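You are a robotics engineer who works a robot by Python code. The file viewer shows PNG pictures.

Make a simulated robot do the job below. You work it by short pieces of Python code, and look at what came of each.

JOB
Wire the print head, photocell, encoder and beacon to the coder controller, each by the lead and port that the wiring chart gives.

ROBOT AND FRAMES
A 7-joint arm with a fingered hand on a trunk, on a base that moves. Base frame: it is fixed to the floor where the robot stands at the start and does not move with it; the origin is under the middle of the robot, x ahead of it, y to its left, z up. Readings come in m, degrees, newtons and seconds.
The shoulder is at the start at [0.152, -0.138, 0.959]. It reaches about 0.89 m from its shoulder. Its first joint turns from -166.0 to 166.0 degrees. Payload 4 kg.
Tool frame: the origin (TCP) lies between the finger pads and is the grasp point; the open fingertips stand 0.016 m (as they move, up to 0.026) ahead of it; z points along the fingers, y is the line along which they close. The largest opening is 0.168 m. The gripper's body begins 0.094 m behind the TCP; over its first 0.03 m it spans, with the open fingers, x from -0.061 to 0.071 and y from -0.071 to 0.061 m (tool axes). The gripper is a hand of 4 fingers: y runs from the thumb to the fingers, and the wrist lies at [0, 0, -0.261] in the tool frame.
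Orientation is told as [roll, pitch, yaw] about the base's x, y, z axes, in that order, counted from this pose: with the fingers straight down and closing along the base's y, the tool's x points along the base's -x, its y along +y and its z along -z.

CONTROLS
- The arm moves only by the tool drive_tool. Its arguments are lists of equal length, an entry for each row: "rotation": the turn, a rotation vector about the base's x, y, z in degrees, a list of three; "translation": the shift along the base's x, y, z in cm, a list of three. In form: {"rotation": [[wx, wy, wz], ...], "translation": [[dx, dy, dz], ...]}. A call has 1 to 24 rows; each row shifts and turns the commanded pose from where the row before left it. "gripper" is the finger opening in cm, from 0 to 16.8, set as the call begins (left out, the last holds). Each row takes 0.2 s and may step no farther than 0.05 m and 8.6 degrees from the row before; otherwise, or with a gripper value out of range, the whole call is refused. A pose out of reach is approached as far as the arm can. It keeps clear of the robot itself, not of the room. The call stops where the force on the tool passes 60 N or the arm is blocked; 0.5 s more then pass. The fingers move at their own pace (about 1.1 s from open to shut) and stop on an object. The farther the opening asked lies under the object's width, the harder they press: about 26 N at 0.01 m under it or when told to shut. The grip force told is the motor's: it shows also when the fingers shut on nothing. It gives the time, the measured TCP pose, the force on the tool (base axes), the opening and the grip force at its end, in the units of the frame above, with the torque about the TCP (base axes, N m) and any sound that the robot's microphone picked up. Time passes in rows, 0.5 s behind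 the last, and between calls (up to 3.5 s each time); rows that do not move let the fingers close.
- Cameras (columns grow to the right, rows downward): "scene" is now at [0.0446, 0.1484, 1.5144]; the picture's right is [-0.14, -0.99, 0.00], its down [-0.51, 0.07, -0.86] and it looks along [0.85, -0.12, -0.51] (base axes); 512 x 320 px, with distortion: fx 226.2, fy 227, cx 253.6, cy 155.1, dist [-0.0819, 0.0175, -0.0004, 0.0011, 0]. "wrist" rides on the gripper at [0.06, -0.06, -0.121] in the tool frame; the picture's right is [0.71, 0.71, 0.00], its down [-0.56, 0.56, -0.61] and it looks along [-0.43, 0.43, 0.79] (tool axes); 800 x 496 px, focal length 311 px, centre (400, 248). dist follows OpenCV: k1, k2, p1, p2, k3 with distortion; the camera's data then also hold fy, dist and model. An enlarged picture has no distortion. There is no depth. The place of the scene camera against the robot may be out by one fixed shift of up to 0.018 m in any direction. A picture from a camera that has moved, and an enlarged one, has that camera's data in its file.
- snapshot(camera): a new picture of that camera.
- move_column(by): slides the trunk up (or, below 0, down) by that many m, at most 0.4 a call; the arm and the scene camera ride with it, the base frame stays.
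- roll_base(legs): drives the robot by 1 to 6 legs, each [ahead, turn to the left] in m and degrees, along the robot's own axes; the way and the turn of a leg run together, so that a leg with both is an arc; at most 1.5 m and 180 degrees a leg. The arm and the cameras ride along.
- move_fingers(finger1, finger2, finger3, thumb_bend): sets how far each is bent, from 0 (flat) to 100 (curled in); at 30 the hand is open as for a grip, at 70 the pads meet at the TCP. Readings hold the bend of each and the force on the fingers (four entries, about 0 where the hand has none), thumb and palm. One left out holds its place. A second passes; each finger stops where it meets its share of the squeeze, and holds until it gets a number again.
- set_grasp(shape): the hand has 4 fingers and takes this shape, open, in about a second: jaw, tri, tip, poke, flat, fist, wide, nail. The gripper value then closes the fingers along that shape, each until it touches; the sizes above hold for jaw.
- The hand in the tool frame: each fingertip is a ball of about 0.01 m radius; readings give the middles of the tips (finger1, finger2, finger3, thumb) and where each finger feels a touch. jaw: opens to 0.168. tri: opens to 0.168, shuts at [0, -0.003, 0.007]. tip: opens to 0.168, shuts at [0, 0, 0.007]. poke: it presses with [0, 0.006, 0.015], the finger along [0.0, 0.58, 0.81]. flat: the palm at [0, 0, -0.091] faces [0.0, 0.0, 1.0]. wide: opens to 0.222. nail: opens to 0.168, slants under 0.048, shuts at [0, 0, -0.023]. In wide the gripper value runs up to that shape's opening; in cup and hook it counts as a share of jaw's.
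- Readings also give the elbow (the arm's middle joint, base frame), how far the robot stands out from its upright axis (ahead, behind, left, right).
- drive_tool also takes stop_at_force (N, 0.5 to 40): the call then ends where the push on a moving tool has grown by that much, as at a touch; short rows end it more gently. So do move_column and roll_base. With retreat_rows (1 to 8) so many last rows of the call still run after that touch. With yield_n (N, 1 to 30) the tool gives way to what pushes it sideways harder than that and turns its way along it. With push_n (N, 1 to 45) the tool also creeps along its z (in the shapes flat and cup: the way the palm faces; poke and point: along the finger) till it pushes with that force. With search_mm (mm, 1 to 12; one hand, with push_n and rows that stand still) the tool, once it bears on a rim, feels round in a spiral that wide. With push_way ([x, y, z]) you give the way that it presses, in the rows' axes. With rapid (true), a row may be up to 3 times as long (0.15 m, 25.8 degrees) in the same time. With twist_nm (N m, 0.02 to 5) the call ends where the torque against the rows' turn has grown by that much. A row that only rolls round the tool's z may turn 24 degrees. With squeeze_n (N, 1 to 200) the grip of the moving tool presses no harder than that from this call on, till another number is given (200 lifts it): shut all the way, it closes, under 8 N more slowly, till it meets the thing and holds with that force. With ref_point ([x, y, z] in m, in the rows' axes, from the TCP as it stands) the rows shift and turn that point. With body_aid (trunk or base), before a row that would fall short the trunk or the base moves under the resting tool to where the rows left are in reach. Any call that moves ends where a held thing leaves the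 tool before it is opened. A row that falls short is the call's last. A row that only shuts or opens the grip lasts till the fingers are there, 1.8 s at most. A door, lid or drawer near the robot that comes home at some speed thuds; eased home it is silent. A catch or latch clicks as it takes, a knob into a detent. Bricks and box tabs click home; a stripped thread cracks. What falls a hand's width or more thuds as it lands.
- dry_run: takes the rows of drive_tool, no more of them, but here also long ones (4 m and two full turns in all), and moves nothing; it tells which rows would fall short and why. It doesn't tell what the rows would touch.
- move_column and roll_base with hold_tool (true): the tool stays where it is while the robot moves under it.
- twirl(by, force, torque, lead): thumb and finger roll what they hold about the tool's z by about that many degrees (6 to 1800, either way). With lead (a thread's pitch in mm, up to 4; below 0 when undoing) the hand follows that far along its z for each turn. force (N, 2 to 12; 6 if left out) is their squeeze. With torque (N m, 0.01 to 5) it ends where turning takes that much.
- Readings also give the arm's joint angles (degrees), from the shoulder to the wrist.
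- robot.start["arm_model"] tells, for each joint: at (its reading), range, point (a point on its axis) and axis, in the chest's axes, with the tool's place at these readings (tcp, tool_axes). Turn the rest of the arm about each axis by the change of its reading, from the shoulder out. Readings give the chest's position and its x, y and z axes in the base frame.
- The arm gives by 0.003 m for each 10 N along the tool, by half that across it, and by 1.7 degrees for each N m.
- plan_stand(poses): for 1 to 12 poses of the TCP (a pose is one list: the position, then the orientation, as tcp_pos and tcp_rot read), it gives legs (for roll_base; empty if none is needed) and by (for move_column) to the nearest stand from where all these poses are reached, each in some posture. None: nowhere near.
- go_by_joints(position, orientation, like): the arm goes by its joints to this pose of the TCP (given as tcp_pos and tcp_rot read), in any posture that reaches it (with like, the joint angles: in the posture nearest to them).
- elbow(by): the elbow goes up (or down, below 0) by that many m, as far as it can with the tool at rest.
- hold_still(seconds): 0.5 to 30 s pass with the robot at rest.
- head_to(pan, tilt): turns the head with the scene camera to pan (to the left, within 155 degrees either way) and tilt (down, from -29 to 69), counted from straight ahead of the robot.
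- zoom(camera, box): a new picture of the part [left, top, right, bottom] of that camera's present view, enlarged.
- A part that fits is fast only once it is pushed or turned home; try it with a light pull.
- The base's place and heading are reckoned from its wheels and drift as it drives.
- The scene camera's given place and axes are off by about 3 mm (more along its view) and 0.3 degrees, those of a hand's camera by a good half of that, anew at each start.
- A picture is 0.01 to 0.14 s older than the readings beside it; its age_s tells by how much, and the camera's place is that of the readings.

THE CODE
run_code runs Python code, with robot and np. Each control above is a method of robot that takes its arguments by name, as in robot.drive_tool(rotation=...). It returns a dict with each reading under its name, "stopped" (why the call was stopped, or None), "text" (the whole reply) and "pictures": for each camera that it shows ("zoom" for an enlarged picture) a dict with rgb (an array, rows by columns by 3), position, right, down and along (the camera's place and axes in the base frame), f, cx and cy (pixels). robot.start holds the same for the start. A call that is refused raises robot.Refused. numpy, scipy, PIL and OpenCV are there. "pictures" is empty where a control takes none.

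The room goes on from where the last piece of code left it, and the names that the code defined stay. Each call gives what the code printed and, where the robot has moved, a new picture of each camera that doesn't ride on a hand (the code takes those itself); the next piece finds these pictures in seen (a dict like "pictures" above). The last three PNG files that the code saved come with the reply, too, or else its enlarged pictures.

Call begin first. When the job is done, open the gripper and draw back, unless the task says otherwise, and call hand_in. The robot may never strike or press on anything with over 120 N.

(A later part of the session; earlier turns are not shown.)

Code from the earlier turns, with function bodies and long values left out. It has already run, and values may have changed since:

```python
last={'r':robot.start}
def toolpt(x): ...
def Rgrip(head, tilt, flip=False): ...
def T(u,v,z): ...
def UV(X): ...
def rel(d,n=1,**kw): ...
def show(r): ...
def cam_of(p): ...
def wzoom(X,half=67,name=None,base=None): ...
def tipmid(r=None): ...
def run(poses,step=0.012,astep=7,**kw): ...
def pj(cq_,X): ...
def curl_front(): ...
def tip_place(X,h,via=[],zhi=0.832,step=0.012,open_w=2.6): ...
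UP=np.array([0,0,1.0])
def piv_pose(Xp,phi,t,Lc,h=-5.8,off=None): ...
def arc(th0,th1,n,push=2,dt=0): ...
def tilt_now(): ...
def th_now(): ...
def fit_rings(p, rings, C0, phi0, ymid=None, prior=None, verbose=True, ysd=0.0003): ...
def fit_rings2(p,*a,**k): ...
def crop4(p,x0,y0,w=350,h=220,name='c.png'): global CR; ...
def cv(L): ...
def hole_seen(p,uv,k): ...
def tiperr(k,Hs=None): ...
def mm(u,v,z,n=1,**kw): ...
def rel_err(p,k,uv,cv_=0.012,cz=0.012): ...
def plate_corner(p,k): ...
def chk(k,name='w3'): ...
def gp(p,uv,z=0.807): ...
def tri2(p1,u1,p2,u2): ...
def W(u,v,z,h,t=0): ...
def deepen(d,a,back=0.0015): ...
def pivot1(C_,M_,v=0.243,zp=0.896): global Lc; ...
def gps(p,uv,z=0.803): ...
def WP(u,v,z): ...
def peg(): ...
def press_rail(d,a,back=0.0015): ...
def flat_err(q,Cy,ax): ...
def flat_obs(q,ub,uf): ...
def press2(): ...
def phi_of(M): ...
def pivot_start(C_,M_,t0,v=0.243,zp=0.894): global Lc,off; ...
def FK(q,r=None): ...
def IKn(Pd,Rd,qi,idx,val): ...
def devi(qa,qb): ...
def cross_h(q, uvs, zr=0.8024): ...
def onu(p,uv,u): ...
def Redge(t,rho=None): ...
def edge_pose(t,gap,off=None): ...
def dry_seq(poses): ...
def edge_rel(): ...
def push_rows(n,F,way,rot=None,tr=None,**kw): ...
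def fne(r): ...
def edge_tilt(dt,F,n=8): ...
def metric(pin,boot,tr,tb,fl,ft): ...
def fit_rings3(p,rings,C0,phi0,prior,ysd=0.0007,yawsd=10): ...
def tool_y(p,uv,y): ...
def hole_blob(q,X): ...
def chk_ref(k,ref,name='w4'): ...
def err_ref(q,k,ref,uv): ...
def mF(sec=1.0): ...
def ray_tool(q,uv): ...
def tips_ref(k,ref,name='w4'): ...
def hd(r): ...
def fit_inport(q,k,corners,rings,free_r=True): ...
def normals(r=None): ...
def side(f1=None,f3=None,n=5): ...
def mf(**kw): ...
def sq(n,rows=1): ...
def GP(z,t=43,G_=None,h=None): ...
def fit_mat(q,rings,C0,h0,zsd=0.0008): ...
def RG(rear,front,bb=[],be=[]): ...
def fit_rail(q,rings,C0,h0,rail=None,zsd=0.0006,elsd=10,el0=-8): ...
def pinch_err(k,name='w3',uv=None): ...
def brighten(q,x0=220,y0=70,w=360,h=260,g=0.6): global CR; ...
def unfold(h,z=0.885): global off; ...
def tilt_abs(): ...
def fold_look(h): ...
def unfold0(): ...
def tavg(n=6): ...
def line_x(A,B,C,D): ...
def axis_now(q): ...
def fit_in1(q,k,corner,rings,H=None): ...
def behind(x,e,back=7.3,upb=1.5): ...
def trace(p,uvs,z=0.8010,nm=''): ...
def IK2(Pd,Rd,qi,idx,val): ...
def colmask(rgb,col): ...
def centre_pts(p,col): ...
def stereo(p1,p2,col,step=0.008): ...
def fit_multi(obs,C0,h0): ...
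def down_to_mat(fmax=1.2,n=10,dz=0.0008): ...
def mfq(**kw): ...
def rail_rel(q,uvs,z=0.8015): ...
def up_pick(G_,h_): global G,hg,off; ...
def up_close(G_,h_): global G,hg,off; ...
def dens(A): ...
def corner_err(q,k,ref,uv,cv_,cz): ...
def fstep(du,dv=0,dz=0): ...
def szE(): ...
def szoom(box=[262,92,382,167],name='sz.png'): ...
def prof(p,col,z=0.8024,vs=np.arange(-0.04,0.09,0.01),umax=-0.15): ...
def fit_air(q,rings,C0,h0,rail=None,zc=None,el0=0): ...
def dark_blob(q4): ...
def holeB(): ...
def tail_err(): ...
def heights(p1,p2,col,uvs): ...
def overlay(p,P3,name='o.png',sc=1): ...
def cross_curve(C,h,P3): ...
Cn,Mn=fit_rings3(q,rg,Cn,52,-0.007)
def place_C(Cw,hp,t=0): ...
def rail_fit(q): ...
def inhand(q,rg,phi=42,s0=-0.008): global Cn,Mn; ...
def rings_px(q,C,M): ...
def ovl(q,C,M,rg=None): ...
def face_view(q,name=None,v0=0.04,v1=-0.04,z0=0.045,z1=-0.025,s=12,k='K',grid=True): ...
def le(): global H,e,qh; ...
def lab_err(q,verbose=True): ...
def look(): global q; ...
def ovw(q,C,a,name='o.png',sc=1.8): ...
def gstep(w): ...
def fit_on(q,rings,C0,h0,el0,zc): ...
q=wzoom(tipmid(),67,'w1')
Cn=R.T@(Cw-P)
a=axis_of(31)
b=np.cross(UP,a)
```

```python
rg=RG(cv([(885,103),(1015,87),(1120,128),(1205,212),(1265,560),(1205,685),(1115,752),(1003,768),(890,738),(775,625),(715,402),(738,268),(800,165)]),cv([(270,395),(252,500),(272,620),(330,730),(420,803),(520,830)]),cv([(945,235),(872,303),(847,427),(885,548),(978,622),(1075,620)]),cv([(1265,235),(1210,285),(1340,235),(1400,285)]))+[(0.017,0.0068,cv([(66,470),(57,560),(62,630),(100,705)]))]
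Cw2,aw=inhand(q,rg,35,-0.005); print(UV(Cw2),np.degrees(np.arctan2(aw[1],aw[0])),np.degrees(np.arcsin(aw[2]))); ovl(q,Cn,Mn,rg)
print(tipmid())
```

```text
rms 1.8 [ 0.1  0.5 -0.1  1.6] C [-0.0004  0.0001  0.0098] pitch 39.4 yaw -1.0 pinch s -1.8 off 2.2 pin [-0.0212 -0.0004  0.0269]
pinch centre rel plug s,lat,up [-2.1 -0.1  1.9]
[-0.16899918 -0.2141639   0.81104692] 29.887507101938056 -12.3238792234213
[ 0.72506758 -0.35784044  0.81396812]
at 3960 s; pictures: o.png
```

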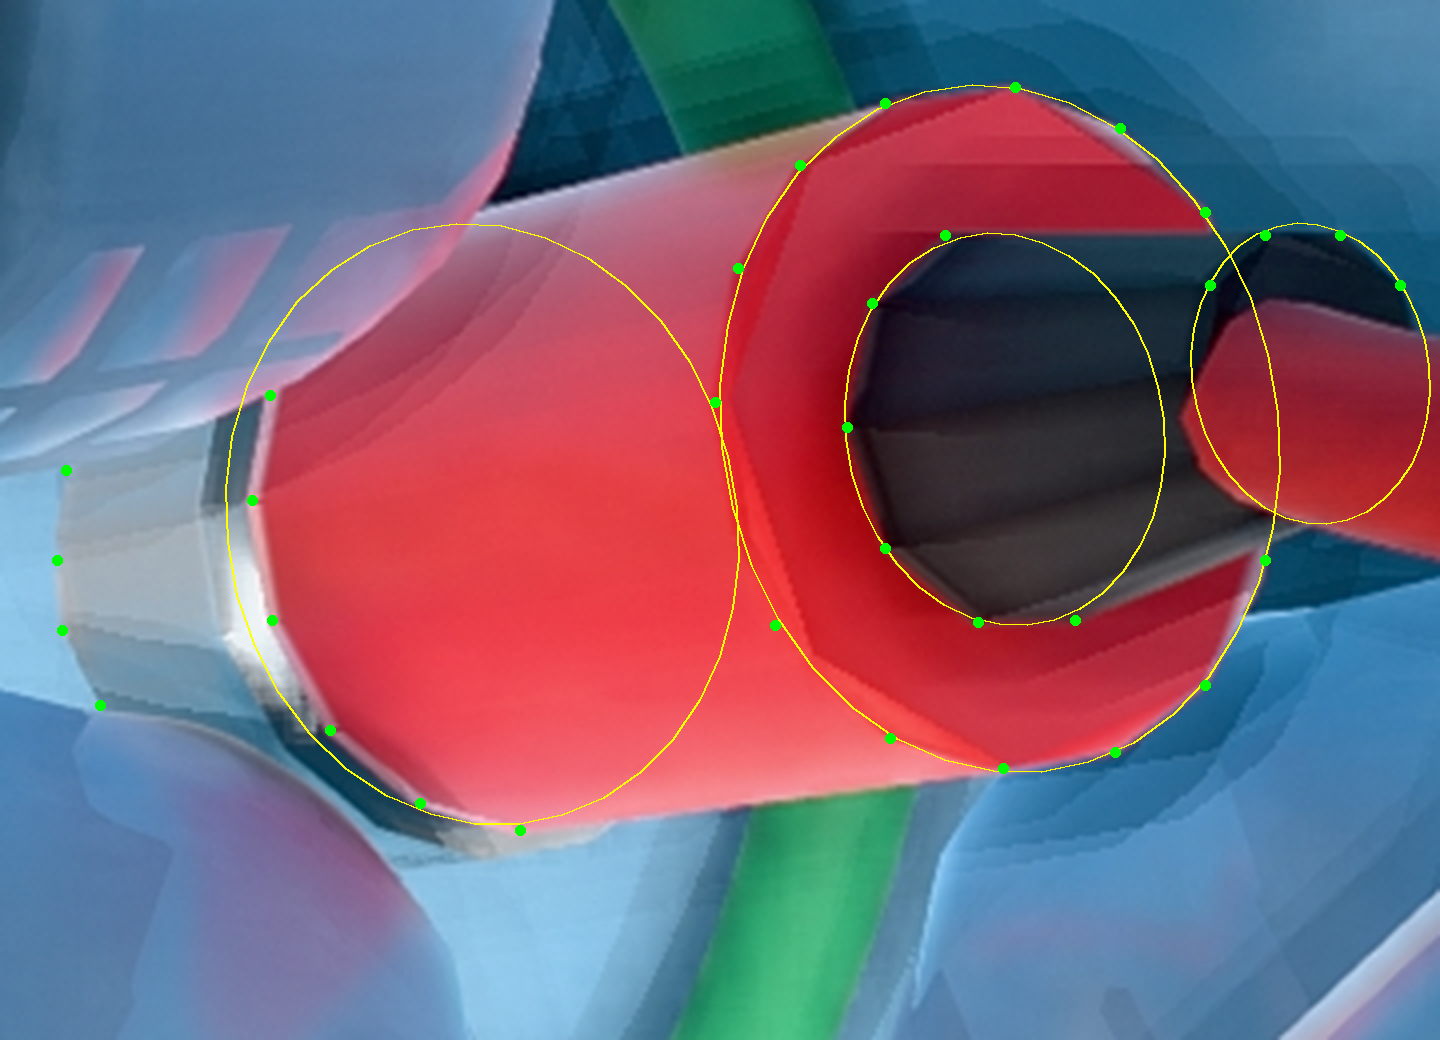

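```python
sq(200); mfq(finger3=61)
tm=tipmid(); G=tm-a*0.005; hg=30.5
run([GP(0.8165,29)],step=0.0015,astep=1)
look()
r=robot.move_fingers(finger3=64.3); last['r']=r; print(r['bend'],r['fingertips'][2],r['finger forces'],r.get('touch'))
look(); print(tipmid())
```

```text
b 66.0 66.0 tips [0.0182, 0.0068] [-0.0189, 0.0071] ff 0.0 0.0 touch [] F [0.6, 0.9, 1.1] z 0.8199
[100.0, 66.0, 64.0, 66.0] [-0.0222, 0.001, 0.0063] [0.1, 0.0, 0.0, 0.1, 0.0, 0.0] None
[ 0.7202506  -0.3603415   0.81597233]
at 3964 s; pictures: scene, c.png
```

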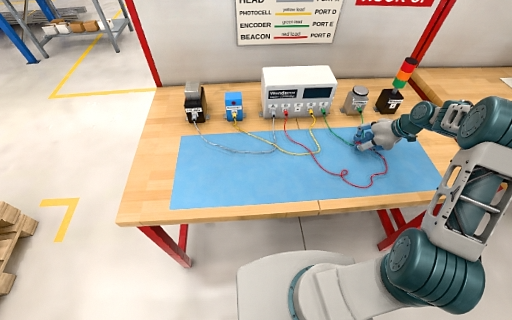

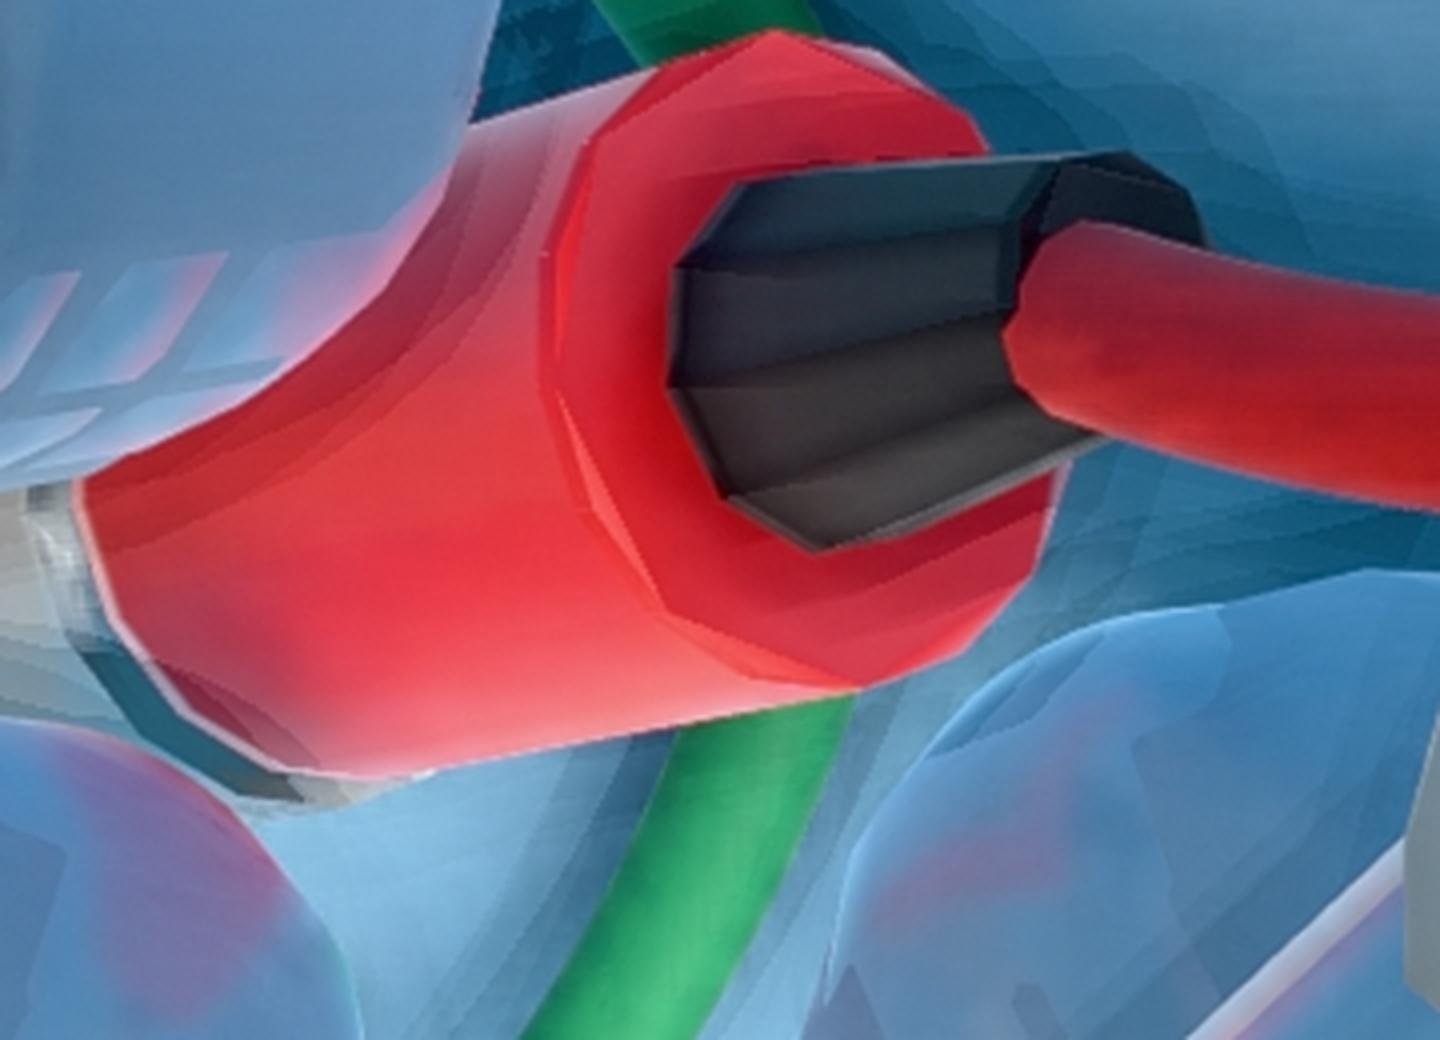

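```python
rg=RG(cv([(655,68),(775,30),(880,50),(965,112),(1068,465),(1035,575),(965,655),(862,688),(750,678),(660,620),(575,500),(540,370),(543,253),(585,140)]),cv([(78,482),(90,560),(120,630),(185,708),(275,768),(365,778)]),cv([(738,183),(675,265),(668,388),(725,498),(815,552)]),cv([(1055,160),(1125,150),(1187,192),(1003,228),(1003,305)]))
Cw2,aw=inhand(q,rg,40,-0.006); print(UV(Cw2),np.degrees(np.arctan2(aw[1],aw[0])),np.degrees(np.arcsin(aw[2])))
sq(6)
for i in range(6):
    fstep(0,0,-0.6); r=last['r']; ff=r['finger forces']; print(tipmid()[2].round(4),r.get('touch'))
    if max(ff)>0.5: break
look()
```

```text
rms 0.8 [ 0.1  1.1 -0.  -0.6] C [-0.0031  0.0001  0.0148] pitch 38.1 yaw -0.1 pinch s -7.3 off 4.3 pin [-0.0244  0.0001  0.0315]
pinch centre rel plug s,lat,up [-7.3 -0.2  4.2]
[-0.16733197 -0.21437181  0.81046678] 30.400396994928563 -9.391751525092495
u -173.5 F [-0.2  0.1 -0. ] [0.0, 0.0, 0.0, 0.1, 0.0, 0.0] [0.0182, -0.0183] None
0.8154 None
u -173.4 F [ 0.1 -0.   0.3] [0.1, 0.0, 0.1, 0.0, 0.0, 0.0] [0.0182, -0.0183] None
0.8142 None
u -173.5 F [0.2 0.2 0.6] [0.0, 0.1, 0.0, 0.1, 0.0, 0.1] [0.0182, -0.0183] None
0.8142 None
u -173.4 F [0.7 0.3 1.7] [0.0, 0.0, 0.1, 0.0, 0.0, 0.1] [0.0182, -0.0183] None
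0.814 None
u -173.3 F [ 0.3 -0.1  2.5] [0.0, 0.0, 0.4, 0.0, 0.0, 0.0] [0.0182, -0.0183] None
0.8137 None
u -173.3 F [ 0.6 -0.2  2.4] [0.1, 0.0, 0.1, 0.0, 0.1, 0.0] [0.0182, -0.0183] None
0.8137 None
at 3970 s; pictures: scene, c.png
```

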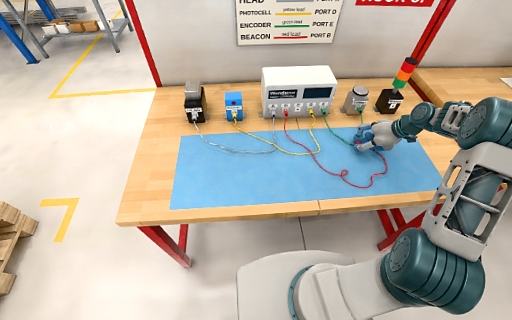

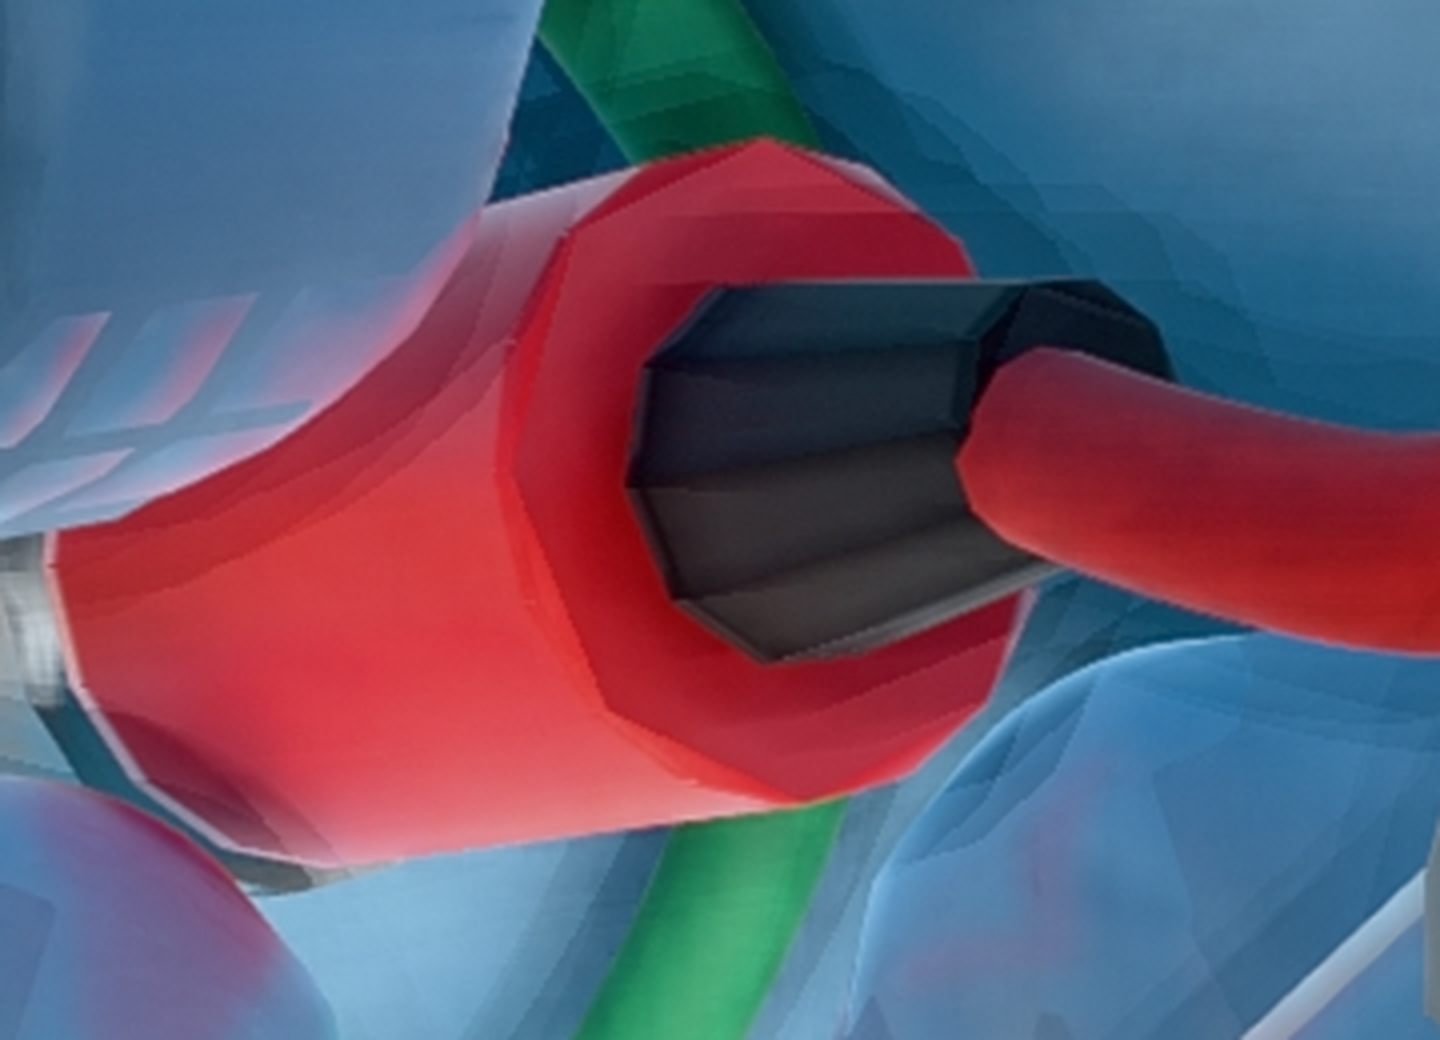

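```python
rg=RG(cv([(640,166),(765,137),(865,165),(960,240),(1032,592),(992,700),(915,772),(808,803),(695,782),(600,715),(530,600),(497,470),(510,340),(565,235)]),cv([(50,535),(50,570),(75,690),(135,780),(235,850),(330,868)]),cv([(718,285),(645,365),(625,487),(675,602),(765,663)]),cv([(1028,285),(1095,280),(1155,325),(968,338),(955,425)]))
Cw2,aw=inhand(q,rg,40,-0.006); print(UV(Cw2),np.degrees(np.arctan2(aw[1],aw[0])),np.degrees(np.arcsin(aw[2])))
qq=wzoom(tipmid(),130,'w1')
print(last['r']['fingertips'],last['r']['moment'])
```

```text
rms 0.8 [ 0.   0.5 -0.  -0.8] C [-0.0045 -0.      0.0134] pitch 39.5 yaw -0.3 pinch s -7.5 off 2.1 pin [-0.0254 -0.0001  0.0306]
pinch centre rel plug s,lat,up [-7.6 -0.   2.1]
[-0.16708204 -0.21458408  0.81038162] 30.29785535862057 -10.422893221598297
[[-0.0229, -0.0002, -0.0533], [-0.0007, 0.0182, 0.0068], [-0.0231, -0.0002, 0.0061], [0.0006, -0.0183, 0.0072]] [-0.05, -0.05, -0.01]
at 3970 s; pictures: w1.png
```

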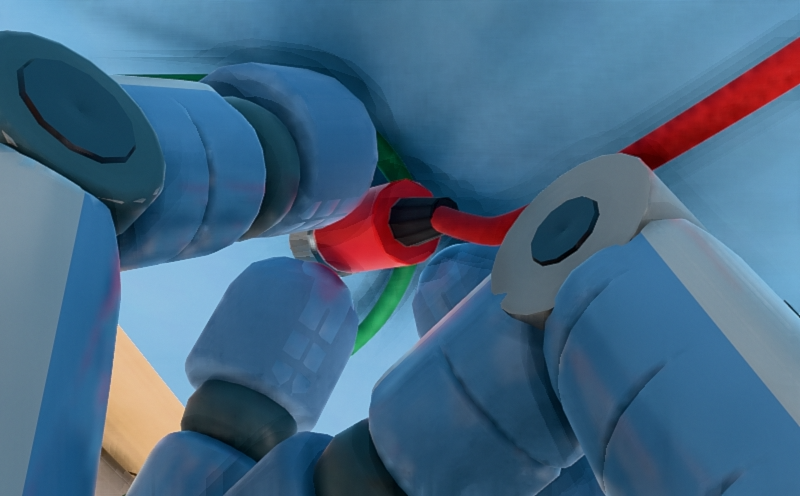

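```python
fstep(0,0,0.9)
sq(7); mfq(finger2=72,thumb_bend=68); 
r=last['r']
if min(r['finger forces'][1],r['finger forces'][4])<1.5: mfq(finger2=72)
mm(0,0,3,3); show(last['r']); print(last['r']['finger forces'])
qq=wzoom(tipmid(),130,'w1')
```

```text
u -172.9 F [ 0.1 -0.1  1.2] [0.1, 0.0, 0.2, 0.0, 0.0, 0.1] [0.0182, -0.0183] None
 b 67.0 68.0 tips [0.0149, 0.0075] [-0.0139, 0.0057] ff 2.5 3.0 touch [[0.0009, 0.0081, 0.0092], [-0.0002, -0.0057, 0.0083]] F [0.5, -0.9, 1.5] z 0.8194
F uvz [ 0.   0.  -0.4] gf 2.6 ff [0.0, 2.4, 0.0, 0.1, 2.7, 0.0] None []
 b 66.0 68.0 tips [0.0165, 0.0087] [-0.012, 0.0066] ff 2.4 2.7 touch [[0.0025, 0.0093, 0.0086], [0.0003, -0.0051, 0.0086]] F [0.0, 0.0, -0.4] z 0.8227
[0.0, 2.4, 0.0, 0.1, 2.7, 0.0]
at 3974 s; pictures: scene, w1.png
```

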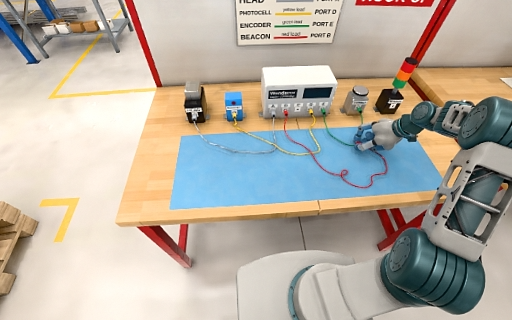

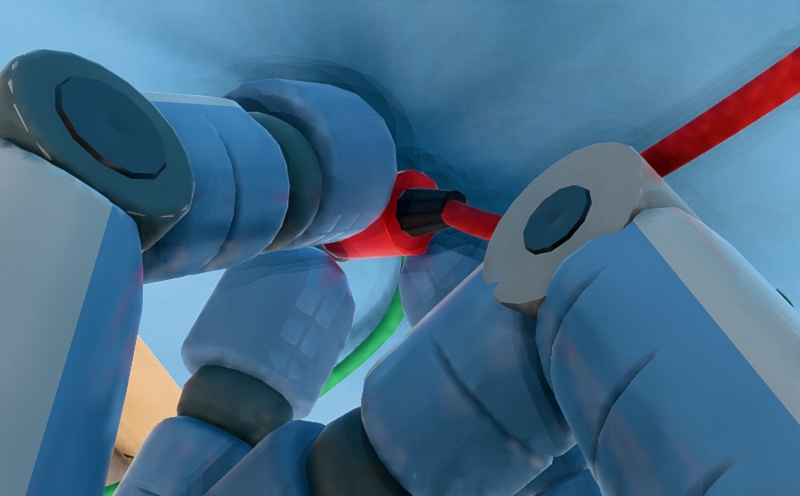

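```python
mm(0,0,9,3)
rel(a*0.028+b*0.016+UP*0.003,7); show(last['r'])
qq=wzoom(T(-0.163,-0.215,0.802),150,'w1')
Gp=centre_pts(qq,'g'); G3=np.array([gp(qq,uv,0.8021) for uv in Gp]); O=Cw2.copy()
L=np.c_[(G3-O)@a,(G3-O)@b]*1e3; o=np.argsort(L[:,1]); print(L[o][::max(1,len(o)//25)].round(1))
```

```text
F uvz [ 0.1 -1.3 -0.7] gf 3.0 ff [0.0, 2.6, 0.1, 0.0, 2.6, 0.1] None []
t 3976.7 pos [0.7352, -0.3328, 0.8338] rot [0.0, -29.0, 30.6] F [0.1, -0.3, 0.2] M [-0.04, -0.03, 0.01] w 0.0499 gf 2.2 stop None
 b 66.0 68.0 tips [0.0165, 0.0087] [-0.012, 0.0066] ff 2.5 2.7 touch [[0.0022, 0.0081, 0.0087], [0.0, -0.005, 0.0076]] F [0.1, -0.3, 0.2] z 0.8338
[[ 57.6 -63.1]
 [ 62.4 -61.4]
 [ 56.8 -58.5]
 [ 51.8 -54.6]
 [ 47.2 -50.6]
 [ 42.9 -46.8]
 [ 38.9 -43.3]
 [ 34.9 -39.8]
 [ 30.5 -36.3]
 [ 26.1 -32.8]
 [ 21.9 -29.5]
 [ 17.4 -26.2]
 [ 13.6 -23.1]
 [  9.6 -19.9]
 [  6.2 -16.5]
 [  3.9 -12.2]
 [  2.9  -7. ]
 [  3.   -3.7]
 [  3.8   2.5]
 [  6.    8.4]
 [  9.7  13.8]
 [ 14.2  19. ]
 [ 20.6  24.2]
 [ 28.3  29.4]
 [ 66.2  46. ]
 [ 77.5  48.2]]
at 3977 s; pictures: scene, w1.png
```

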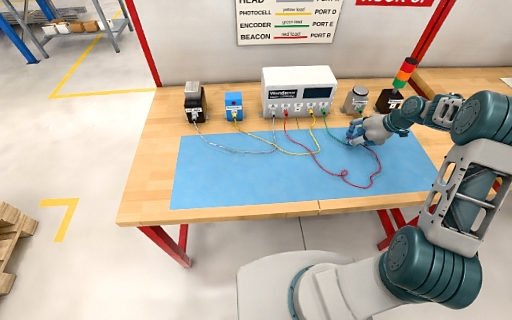

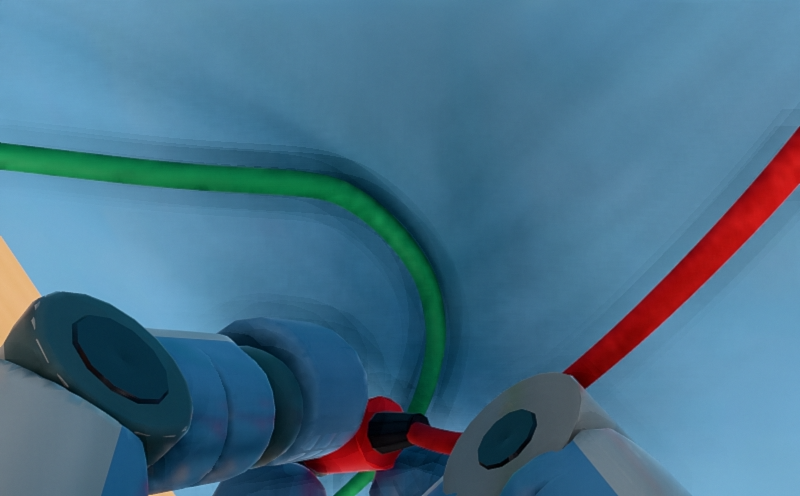

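```python
Ct=Cw2+a*(-0.0021)+b*(-0.0045)
Cin=np.array([-0.0048,0.0018,0.0142])
def PC(z,t=27,h=30,C=None):
    R=Rgrip(h,t); C=(Ct if C is None else C).copy(); C[2]=z; return (C-R@Cin,R)
run([PC(0.8215,28),PC(0.8150)],step=0.004,astep=1); show(last['r'])
for i in range(6):
    fstep(0,0,-0.6); r=last['r']; F=np.array(r.get('mean force') or r['force']); print(tipmid()[2].round(4),toolpt(Cin)[2].round(4))
    if F[2]>0.5: break
look()
```

```text
b 66.0 68.0 tips [0.0165, 0.0087] [-0.012, 0.0066] ff 2.5 2.6 touch [[0.0016, 0.0092, 0.0086], [-0.0002, -0.0054, 0.0073]] F [0.6, -0.1, 0.6] z 0.8261
u -171.5 F [ 0.1 -0.4 -0.5] [0.0, 2.5, 0.1, 0.1, 2.7, 0.0] [0.0165, -0.012] None
0.8196 0.8158
u -172.5 F [-0.2 -0.2  0.3] [0.0, 2.5, 0.0, 0.0, 2.7, 0.0] [0.0165, -0.012] None
0.8183 0.8145
u -172.2 F [-0.3 -0.3 -0.1] [0.1, 2.4, 0.1, 0.1, 2.7, 0.1] [0.0165, -0.012] None
0.8192 0.8154
u -171.9 F [ 0.2 -0.1 -0.2] [0.0, 2.5, 0.0, 0.1, 2.7, 0.0] [0.0165, -0.012] None
0.8169 0.8131
u -173.0 F [-0.2 -0.   0. ] [0.0, 2.4, 0.1, 0.0, 2.8, 0.0] [0.0165, -0.012] None
0.8174 0.8136
u -172.0 F [ 0.1  0.1 -0.1] [0.0, 2.5, 0.1, 0.0, 2.8, 0.0] [0.0165, -0.012] None
0.8169 0.8131
at 3985 s; pictures: scene, c.png
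```

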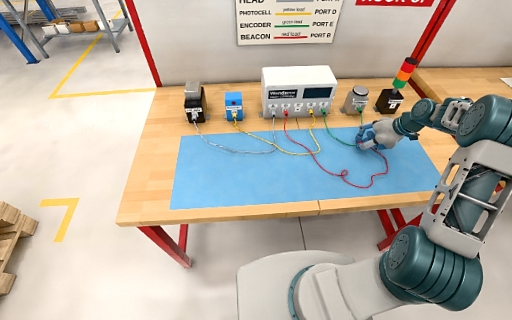

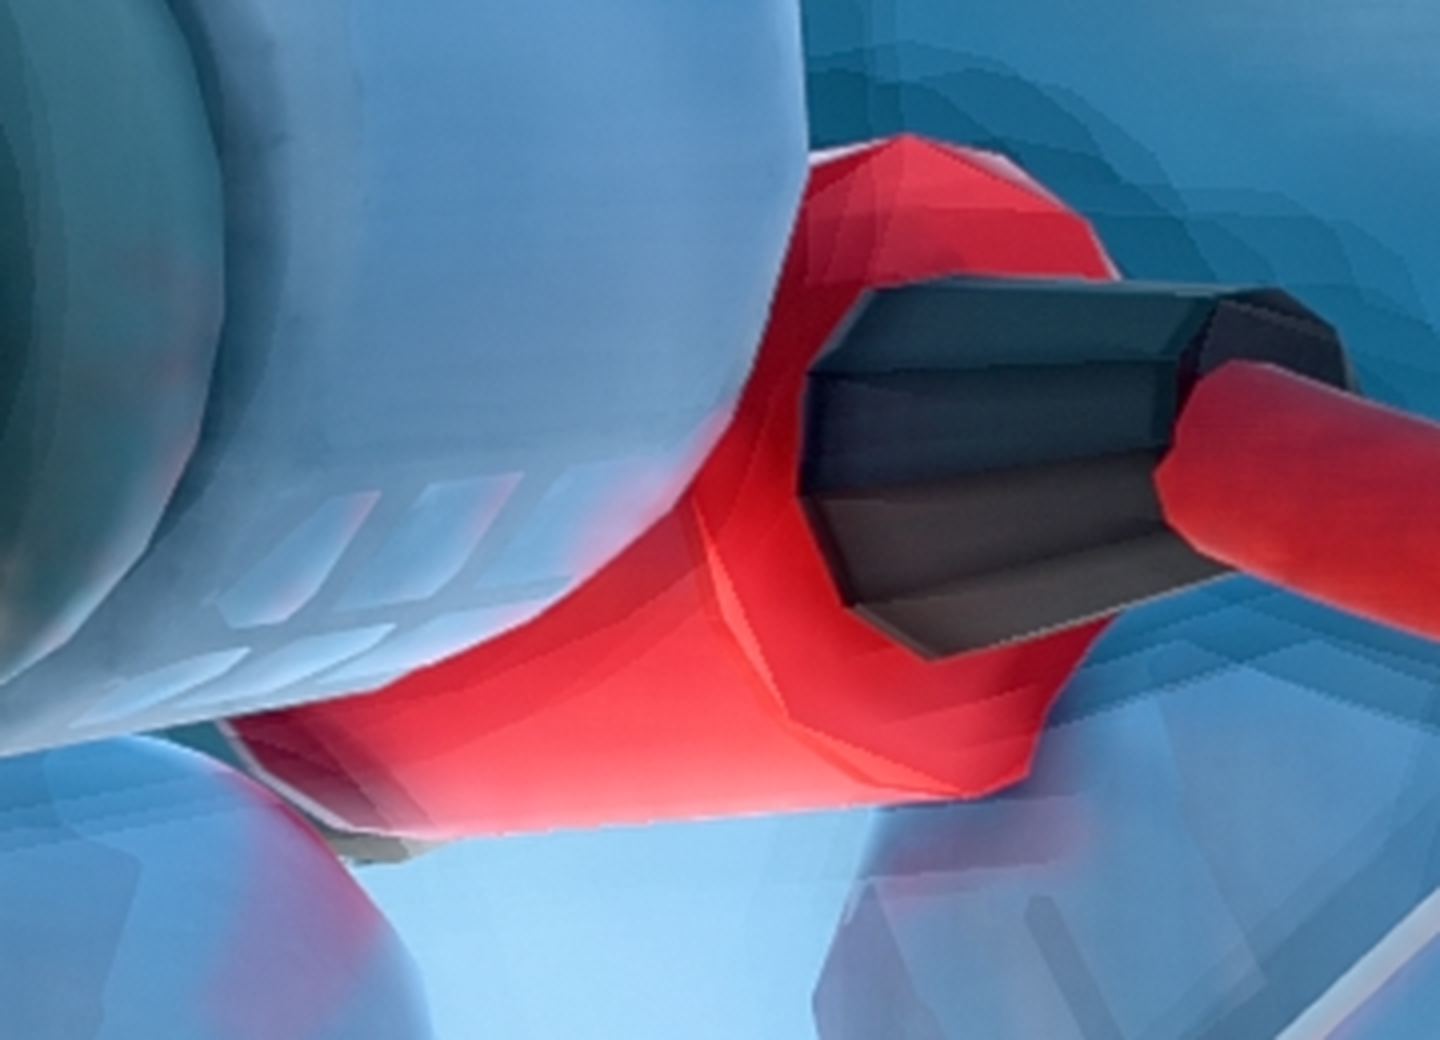

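```python
qq=wzoom(tipmid(),150,'w1'); szoom([335,125,395,163])
for s_,l_ in [(2.9,-7),(3.8,2.5),(6,8.4),(9.7,13.8),(14.2,19),(20.6,24.2),(28.3,29.4),(13.6,-23),(30,-36)]:
    X=Cw2+a*s_*1e-3+b*l_*1e-3; X[2]=0.8021; print(s_,l_,pj(cam_of(qq),X).round())
```

```text
2.9 -7 [[375. 190.]]
3.8 2.5 [[404. 218.]]
6 8.4 [[417. 237.]]
9.7 13.8 [[423. 255.]]
14.2 19 [[427. 273.]]
20.6 24.2 [[424. 292.]]
28.3 29.4 [[419. 310.]]
13.6 -23 [[290. 160.]]
30 -36 [[205. 149.]]
at 3985 s; pictures: w1.png, sz.png
```

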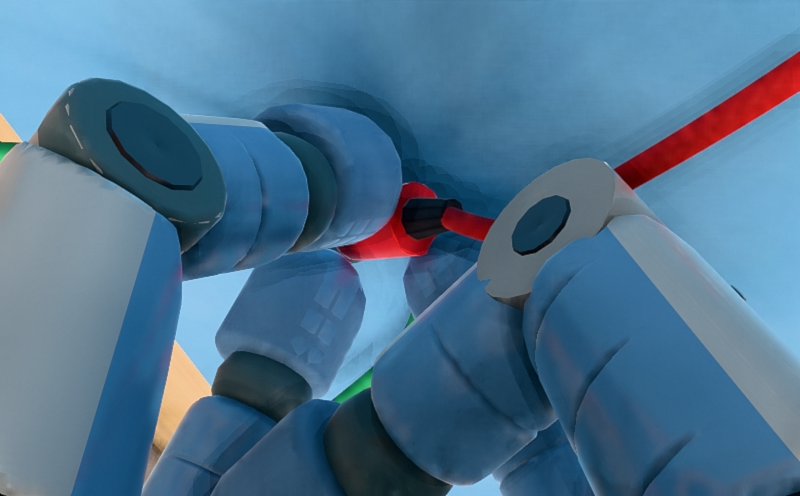

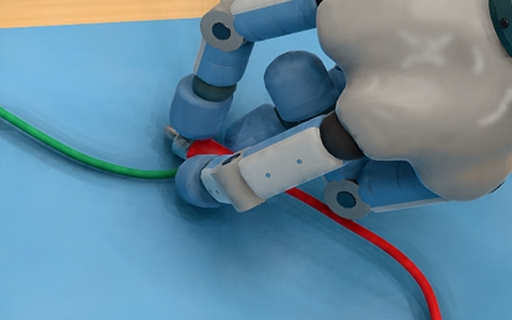

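```python
for i in range(6):
    fstep(0,0,-0.6); r=last['r']; F=np.array(r.get('mean force') or r['force']); print(tipmid()[2].round(4),toolpt(Cin)[2].round(4),r.get('touch'))
    if F[2]>0.6: break
look()
```

```text
u -172.3 F [ 0.  -0.1 -0.3] [0.0, 2.6, 0.1, 0.0, 2.7, 0.1] [0.0165, -0.012] None
0.8166 0.8128 [None, [0.0024, 0.0089, 0.0087], None, [0.0006, -0.0049, 0.0079]]
u -172.3 F [-0.1 -0.2  0.2] [0.1, 2.7, 0.0, 0.0, 2.6, 0.1] [0.0165, -0.012] None
0.8166 0.8128 [None, [0.0021, 0.0083, 0.0087], None, [0.0006, -0.0052, 0.0081]]
u -171.4 F [-0.2  0.   1. ] [0.0, 2.8, 0.4, 0.1, 2.9, 0.0] [0.0165, -0.012] None
0.815 0.8112 [None, [0.002, 0.0083, 0.0087], [-0.0168, -0.0004, 0.0138], [0.0001, -0.0061, 0.0078]]
at 3987 s; pictures: scene, c.png
```

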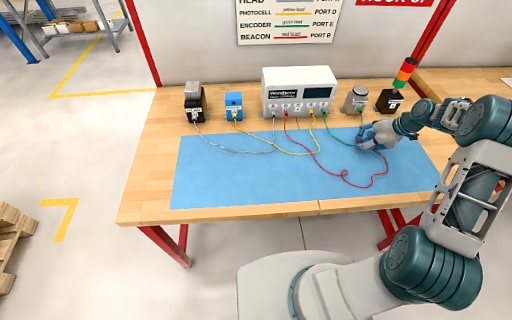

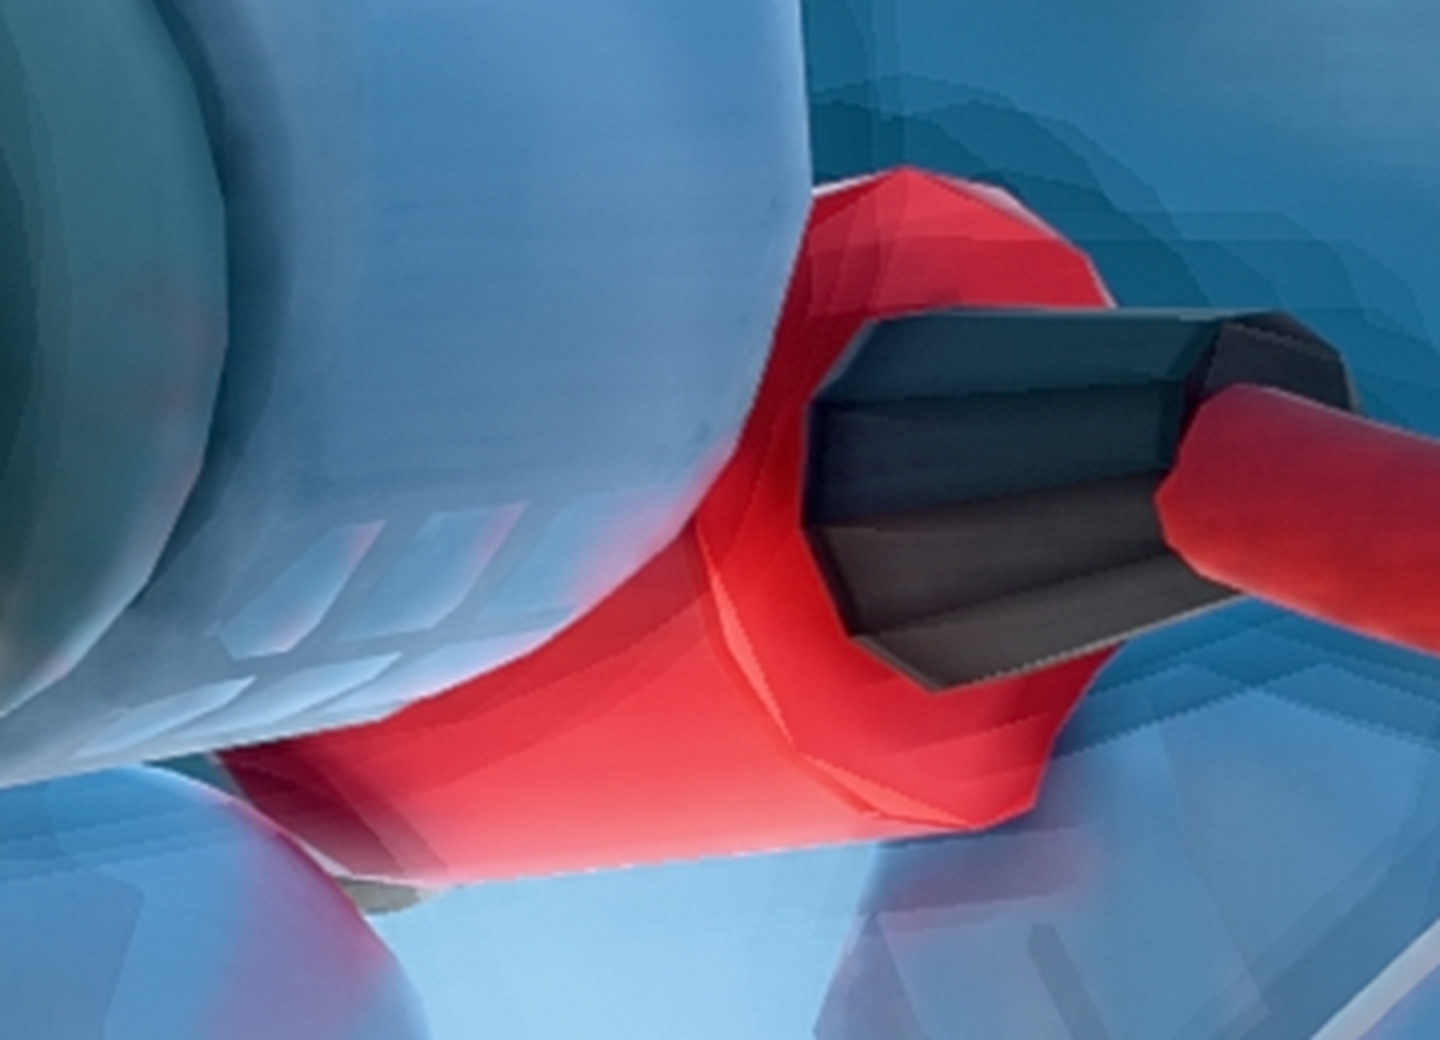

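```python
mfq(finger2=65.6,thumb_bend=67); r=last['r']; print(r['finger forces'],r['fingertips'])
fstep(0,0,-0.6); print(tipmid()[2].round(4),last['r'].get('touch'),last['r']['fingertips'])
look()
```

```text
b 63.0 67.0 tips [0.0227, 0.0095] [-0.0142, 0.0058] ff 0.0 0.0 touch [[-0.0184, -0.0012, 0.0155]] F [0.1, -0.3, 0.5] z 0.8216
[0.1, 0.0, 0.6, 0.0, 0.0, 0.1] [[-0.0229, -0.0002, -0.0533], [0.0004, 0.0227, 0.0095], [-0.0223, 0.0001, 0.0071], [-0.0001, -0.0142, 0.0058]]
u -172.5 F [0.2 0.8 1.8] [0.0, 0.0, 1.4, 0.0, 0.0, 0.0] [0.02, -0.0142] None
0.8148 [None, None, [-0.0173, 0.0001, 0.0128], None] [[-0.0229, -0.0002, -0.0533], [-0.0004, 0.02, 0.0077], [-0.0222, 0.0002, 0.0072], [-0.0001, -0.0142, 0.0058]]
at 3990 s; pictures: scene, c.png
```

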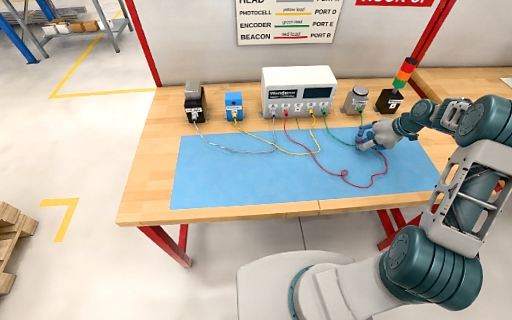

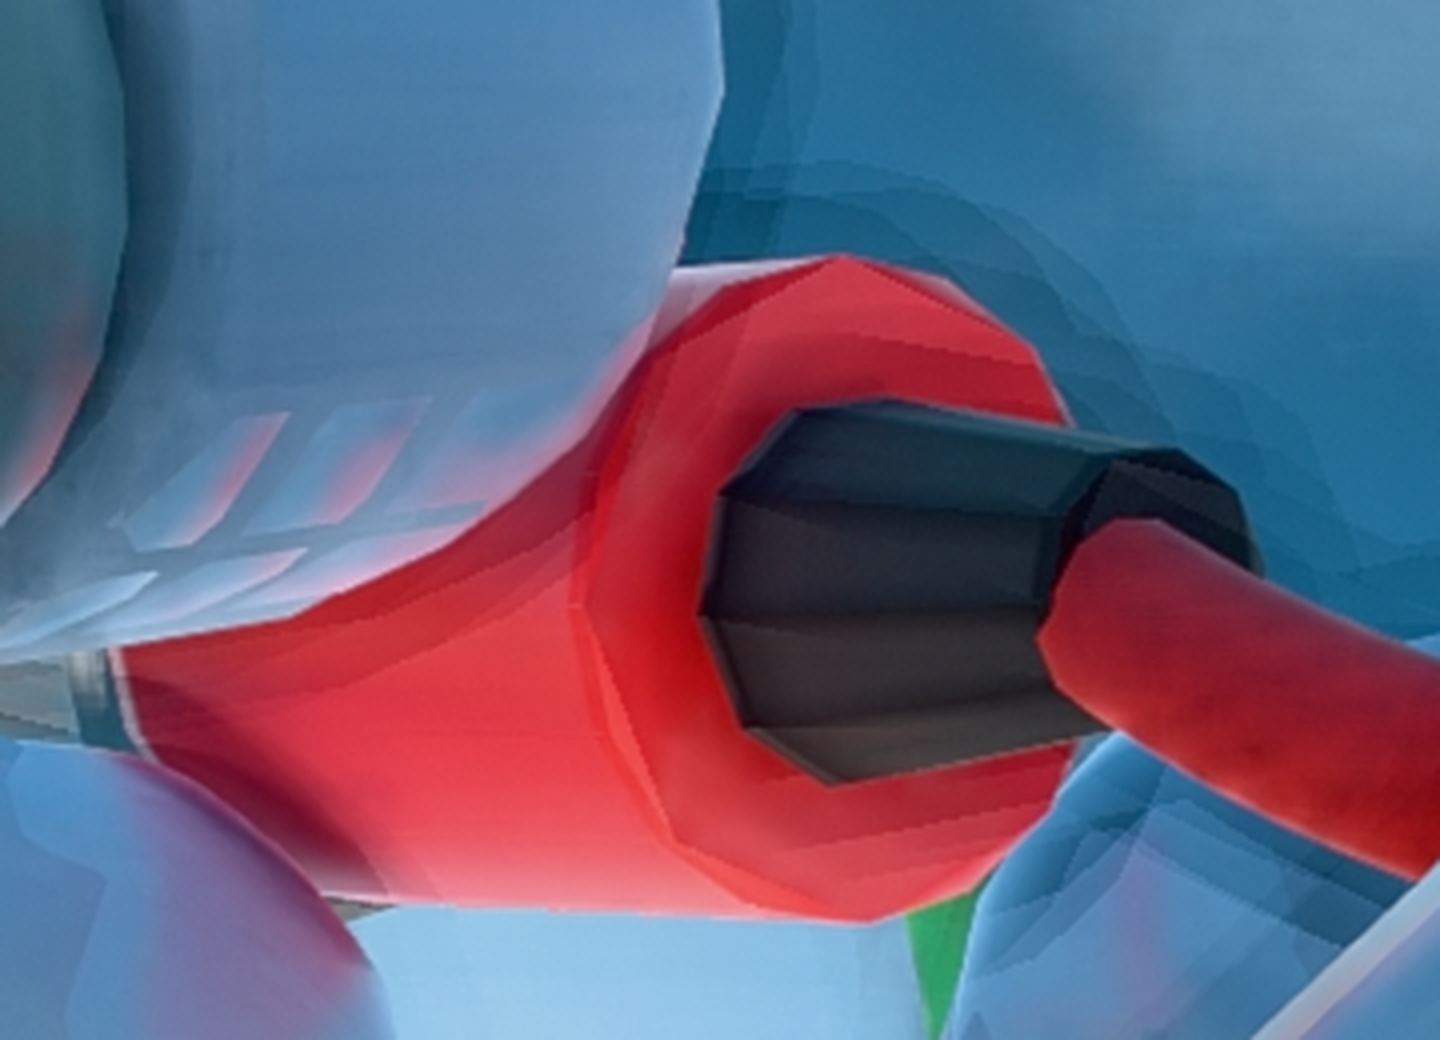

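```python
rg=RG(cv([(640,358),(735,283),(842,255),(945,278),(1032,345),(1068,415),(1075,745),(975,890),(872,923),(755,905),(665,845),(600,735),(572,603),(585,470)]),cv([(112,650),(125,700),(145,750)]),cv([(880,398),(793,410),(720,493),(698,612),(742,728),(830,786)]),cv([(1108,457),(1178,448),(1238,492),(1258,565),(1052,520),(1038,600)]))
Cw3,aw=inhand(q,rg,43,-0.007); print(UV(Cw3),np.degrees(np.arctan2(aw[1],aw[0])),np.degrees(np.arcsin(aw[2])))
Cc,Mc=fit_rings3(q,rg,Cn,43,-0.007,ysd=0.001); ovl(q,Cn,Mn,rg)
```

```text
rms 0.9 [-0.2  0.1 -0.5 -0.3] C [-0.0054  0.0014  0.0122] pitch 43.6 yaw -4.7 pinch s -7.5 off 0.4 pin [-0.0248 -0.0008  0.0307]
pinch centre rel plug s,lat,up [-7.3 -2.   0.1]
[-0.16639862 -0.221897    0.81215157] 25.165116367851194 -16.648340866290862
rms 0.9 [-0.8  0.1 -0.5 -0.3] C [-0.0054  0.0014  0.0123] pitch 43.5 yaw -4.7 pinch s -7.6 off 0.5 pin [-0.0249 -0.0008  0.0308]
at 3990 s; pictures: o.png
```

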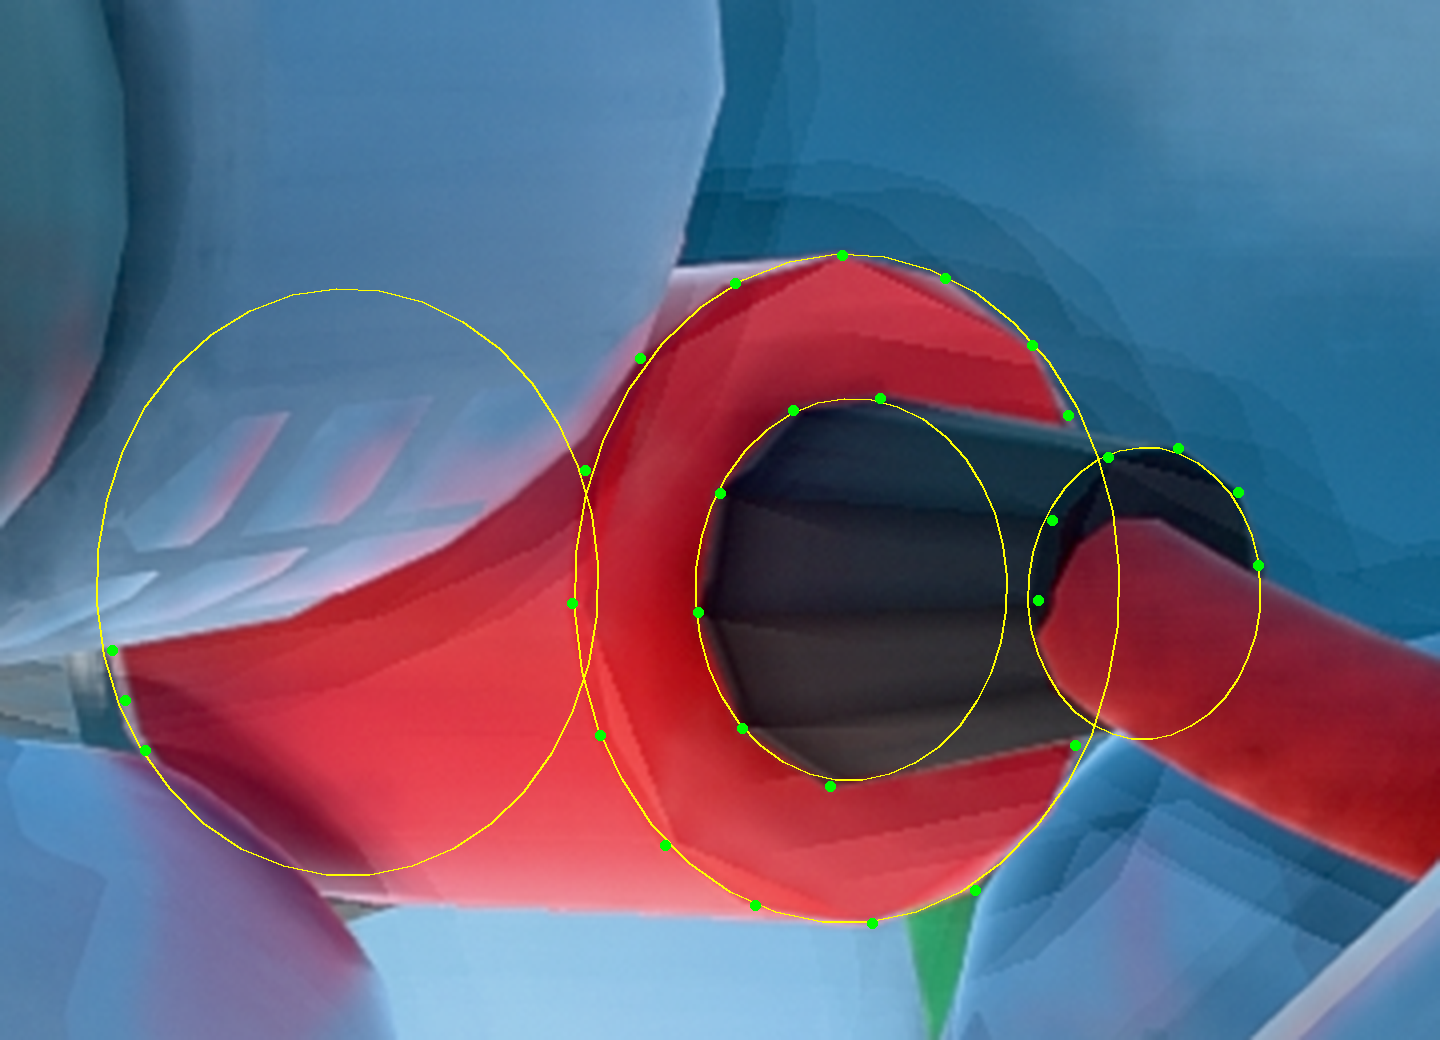

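```python
fstep(0,0,-0.5)
mfq(finger2=72,thumb_bend=68); r=last['r']
if min(r['finger forces'][1],r['finger forces'][4])<1.5: mfq(finger2=72)
MH=Mn.copy(); CH=Cn.copy(); tavg(4)
look()
```

```text
u -173.1 F [0.8 0.5 3.1] [0.0, 0.1, 2.6, 0.0, 0.3, 0.0] [0.02, -0.0142] None
 b 66.0 67.0 tips [0.0186, 0.0076] [-0.0147, 0.0063] ff 0.2 0.3 touch [[-0.0181, -0.0016, 0.0132]] F [1.6, 0.9, 2.9] z 0.8207
 b 66.0 68.0 tips [0.0164, 0.0072] [-0.013, 0.0064] ff 2.3 2.9 touch [[0.0007, 0.009, 0.0072], [-0.0181, 0.0003, 0.0131], [-0.0006, -0.0059, 0.0066]] F [0.9, 0.9, 2.0] z 0.8206
touch [[1.1, 8.8, 6.8], [-0.6, -6.0, 6.9]] tips [[0.4, 16.4, 7.2], [1.1, -13.0, 6.4]] off [-0.2  0.8] [0.0, 2.5, 2.9, 0.1, 2.9, 0.1]
at 3994 s; pictures: scene, c.png
```

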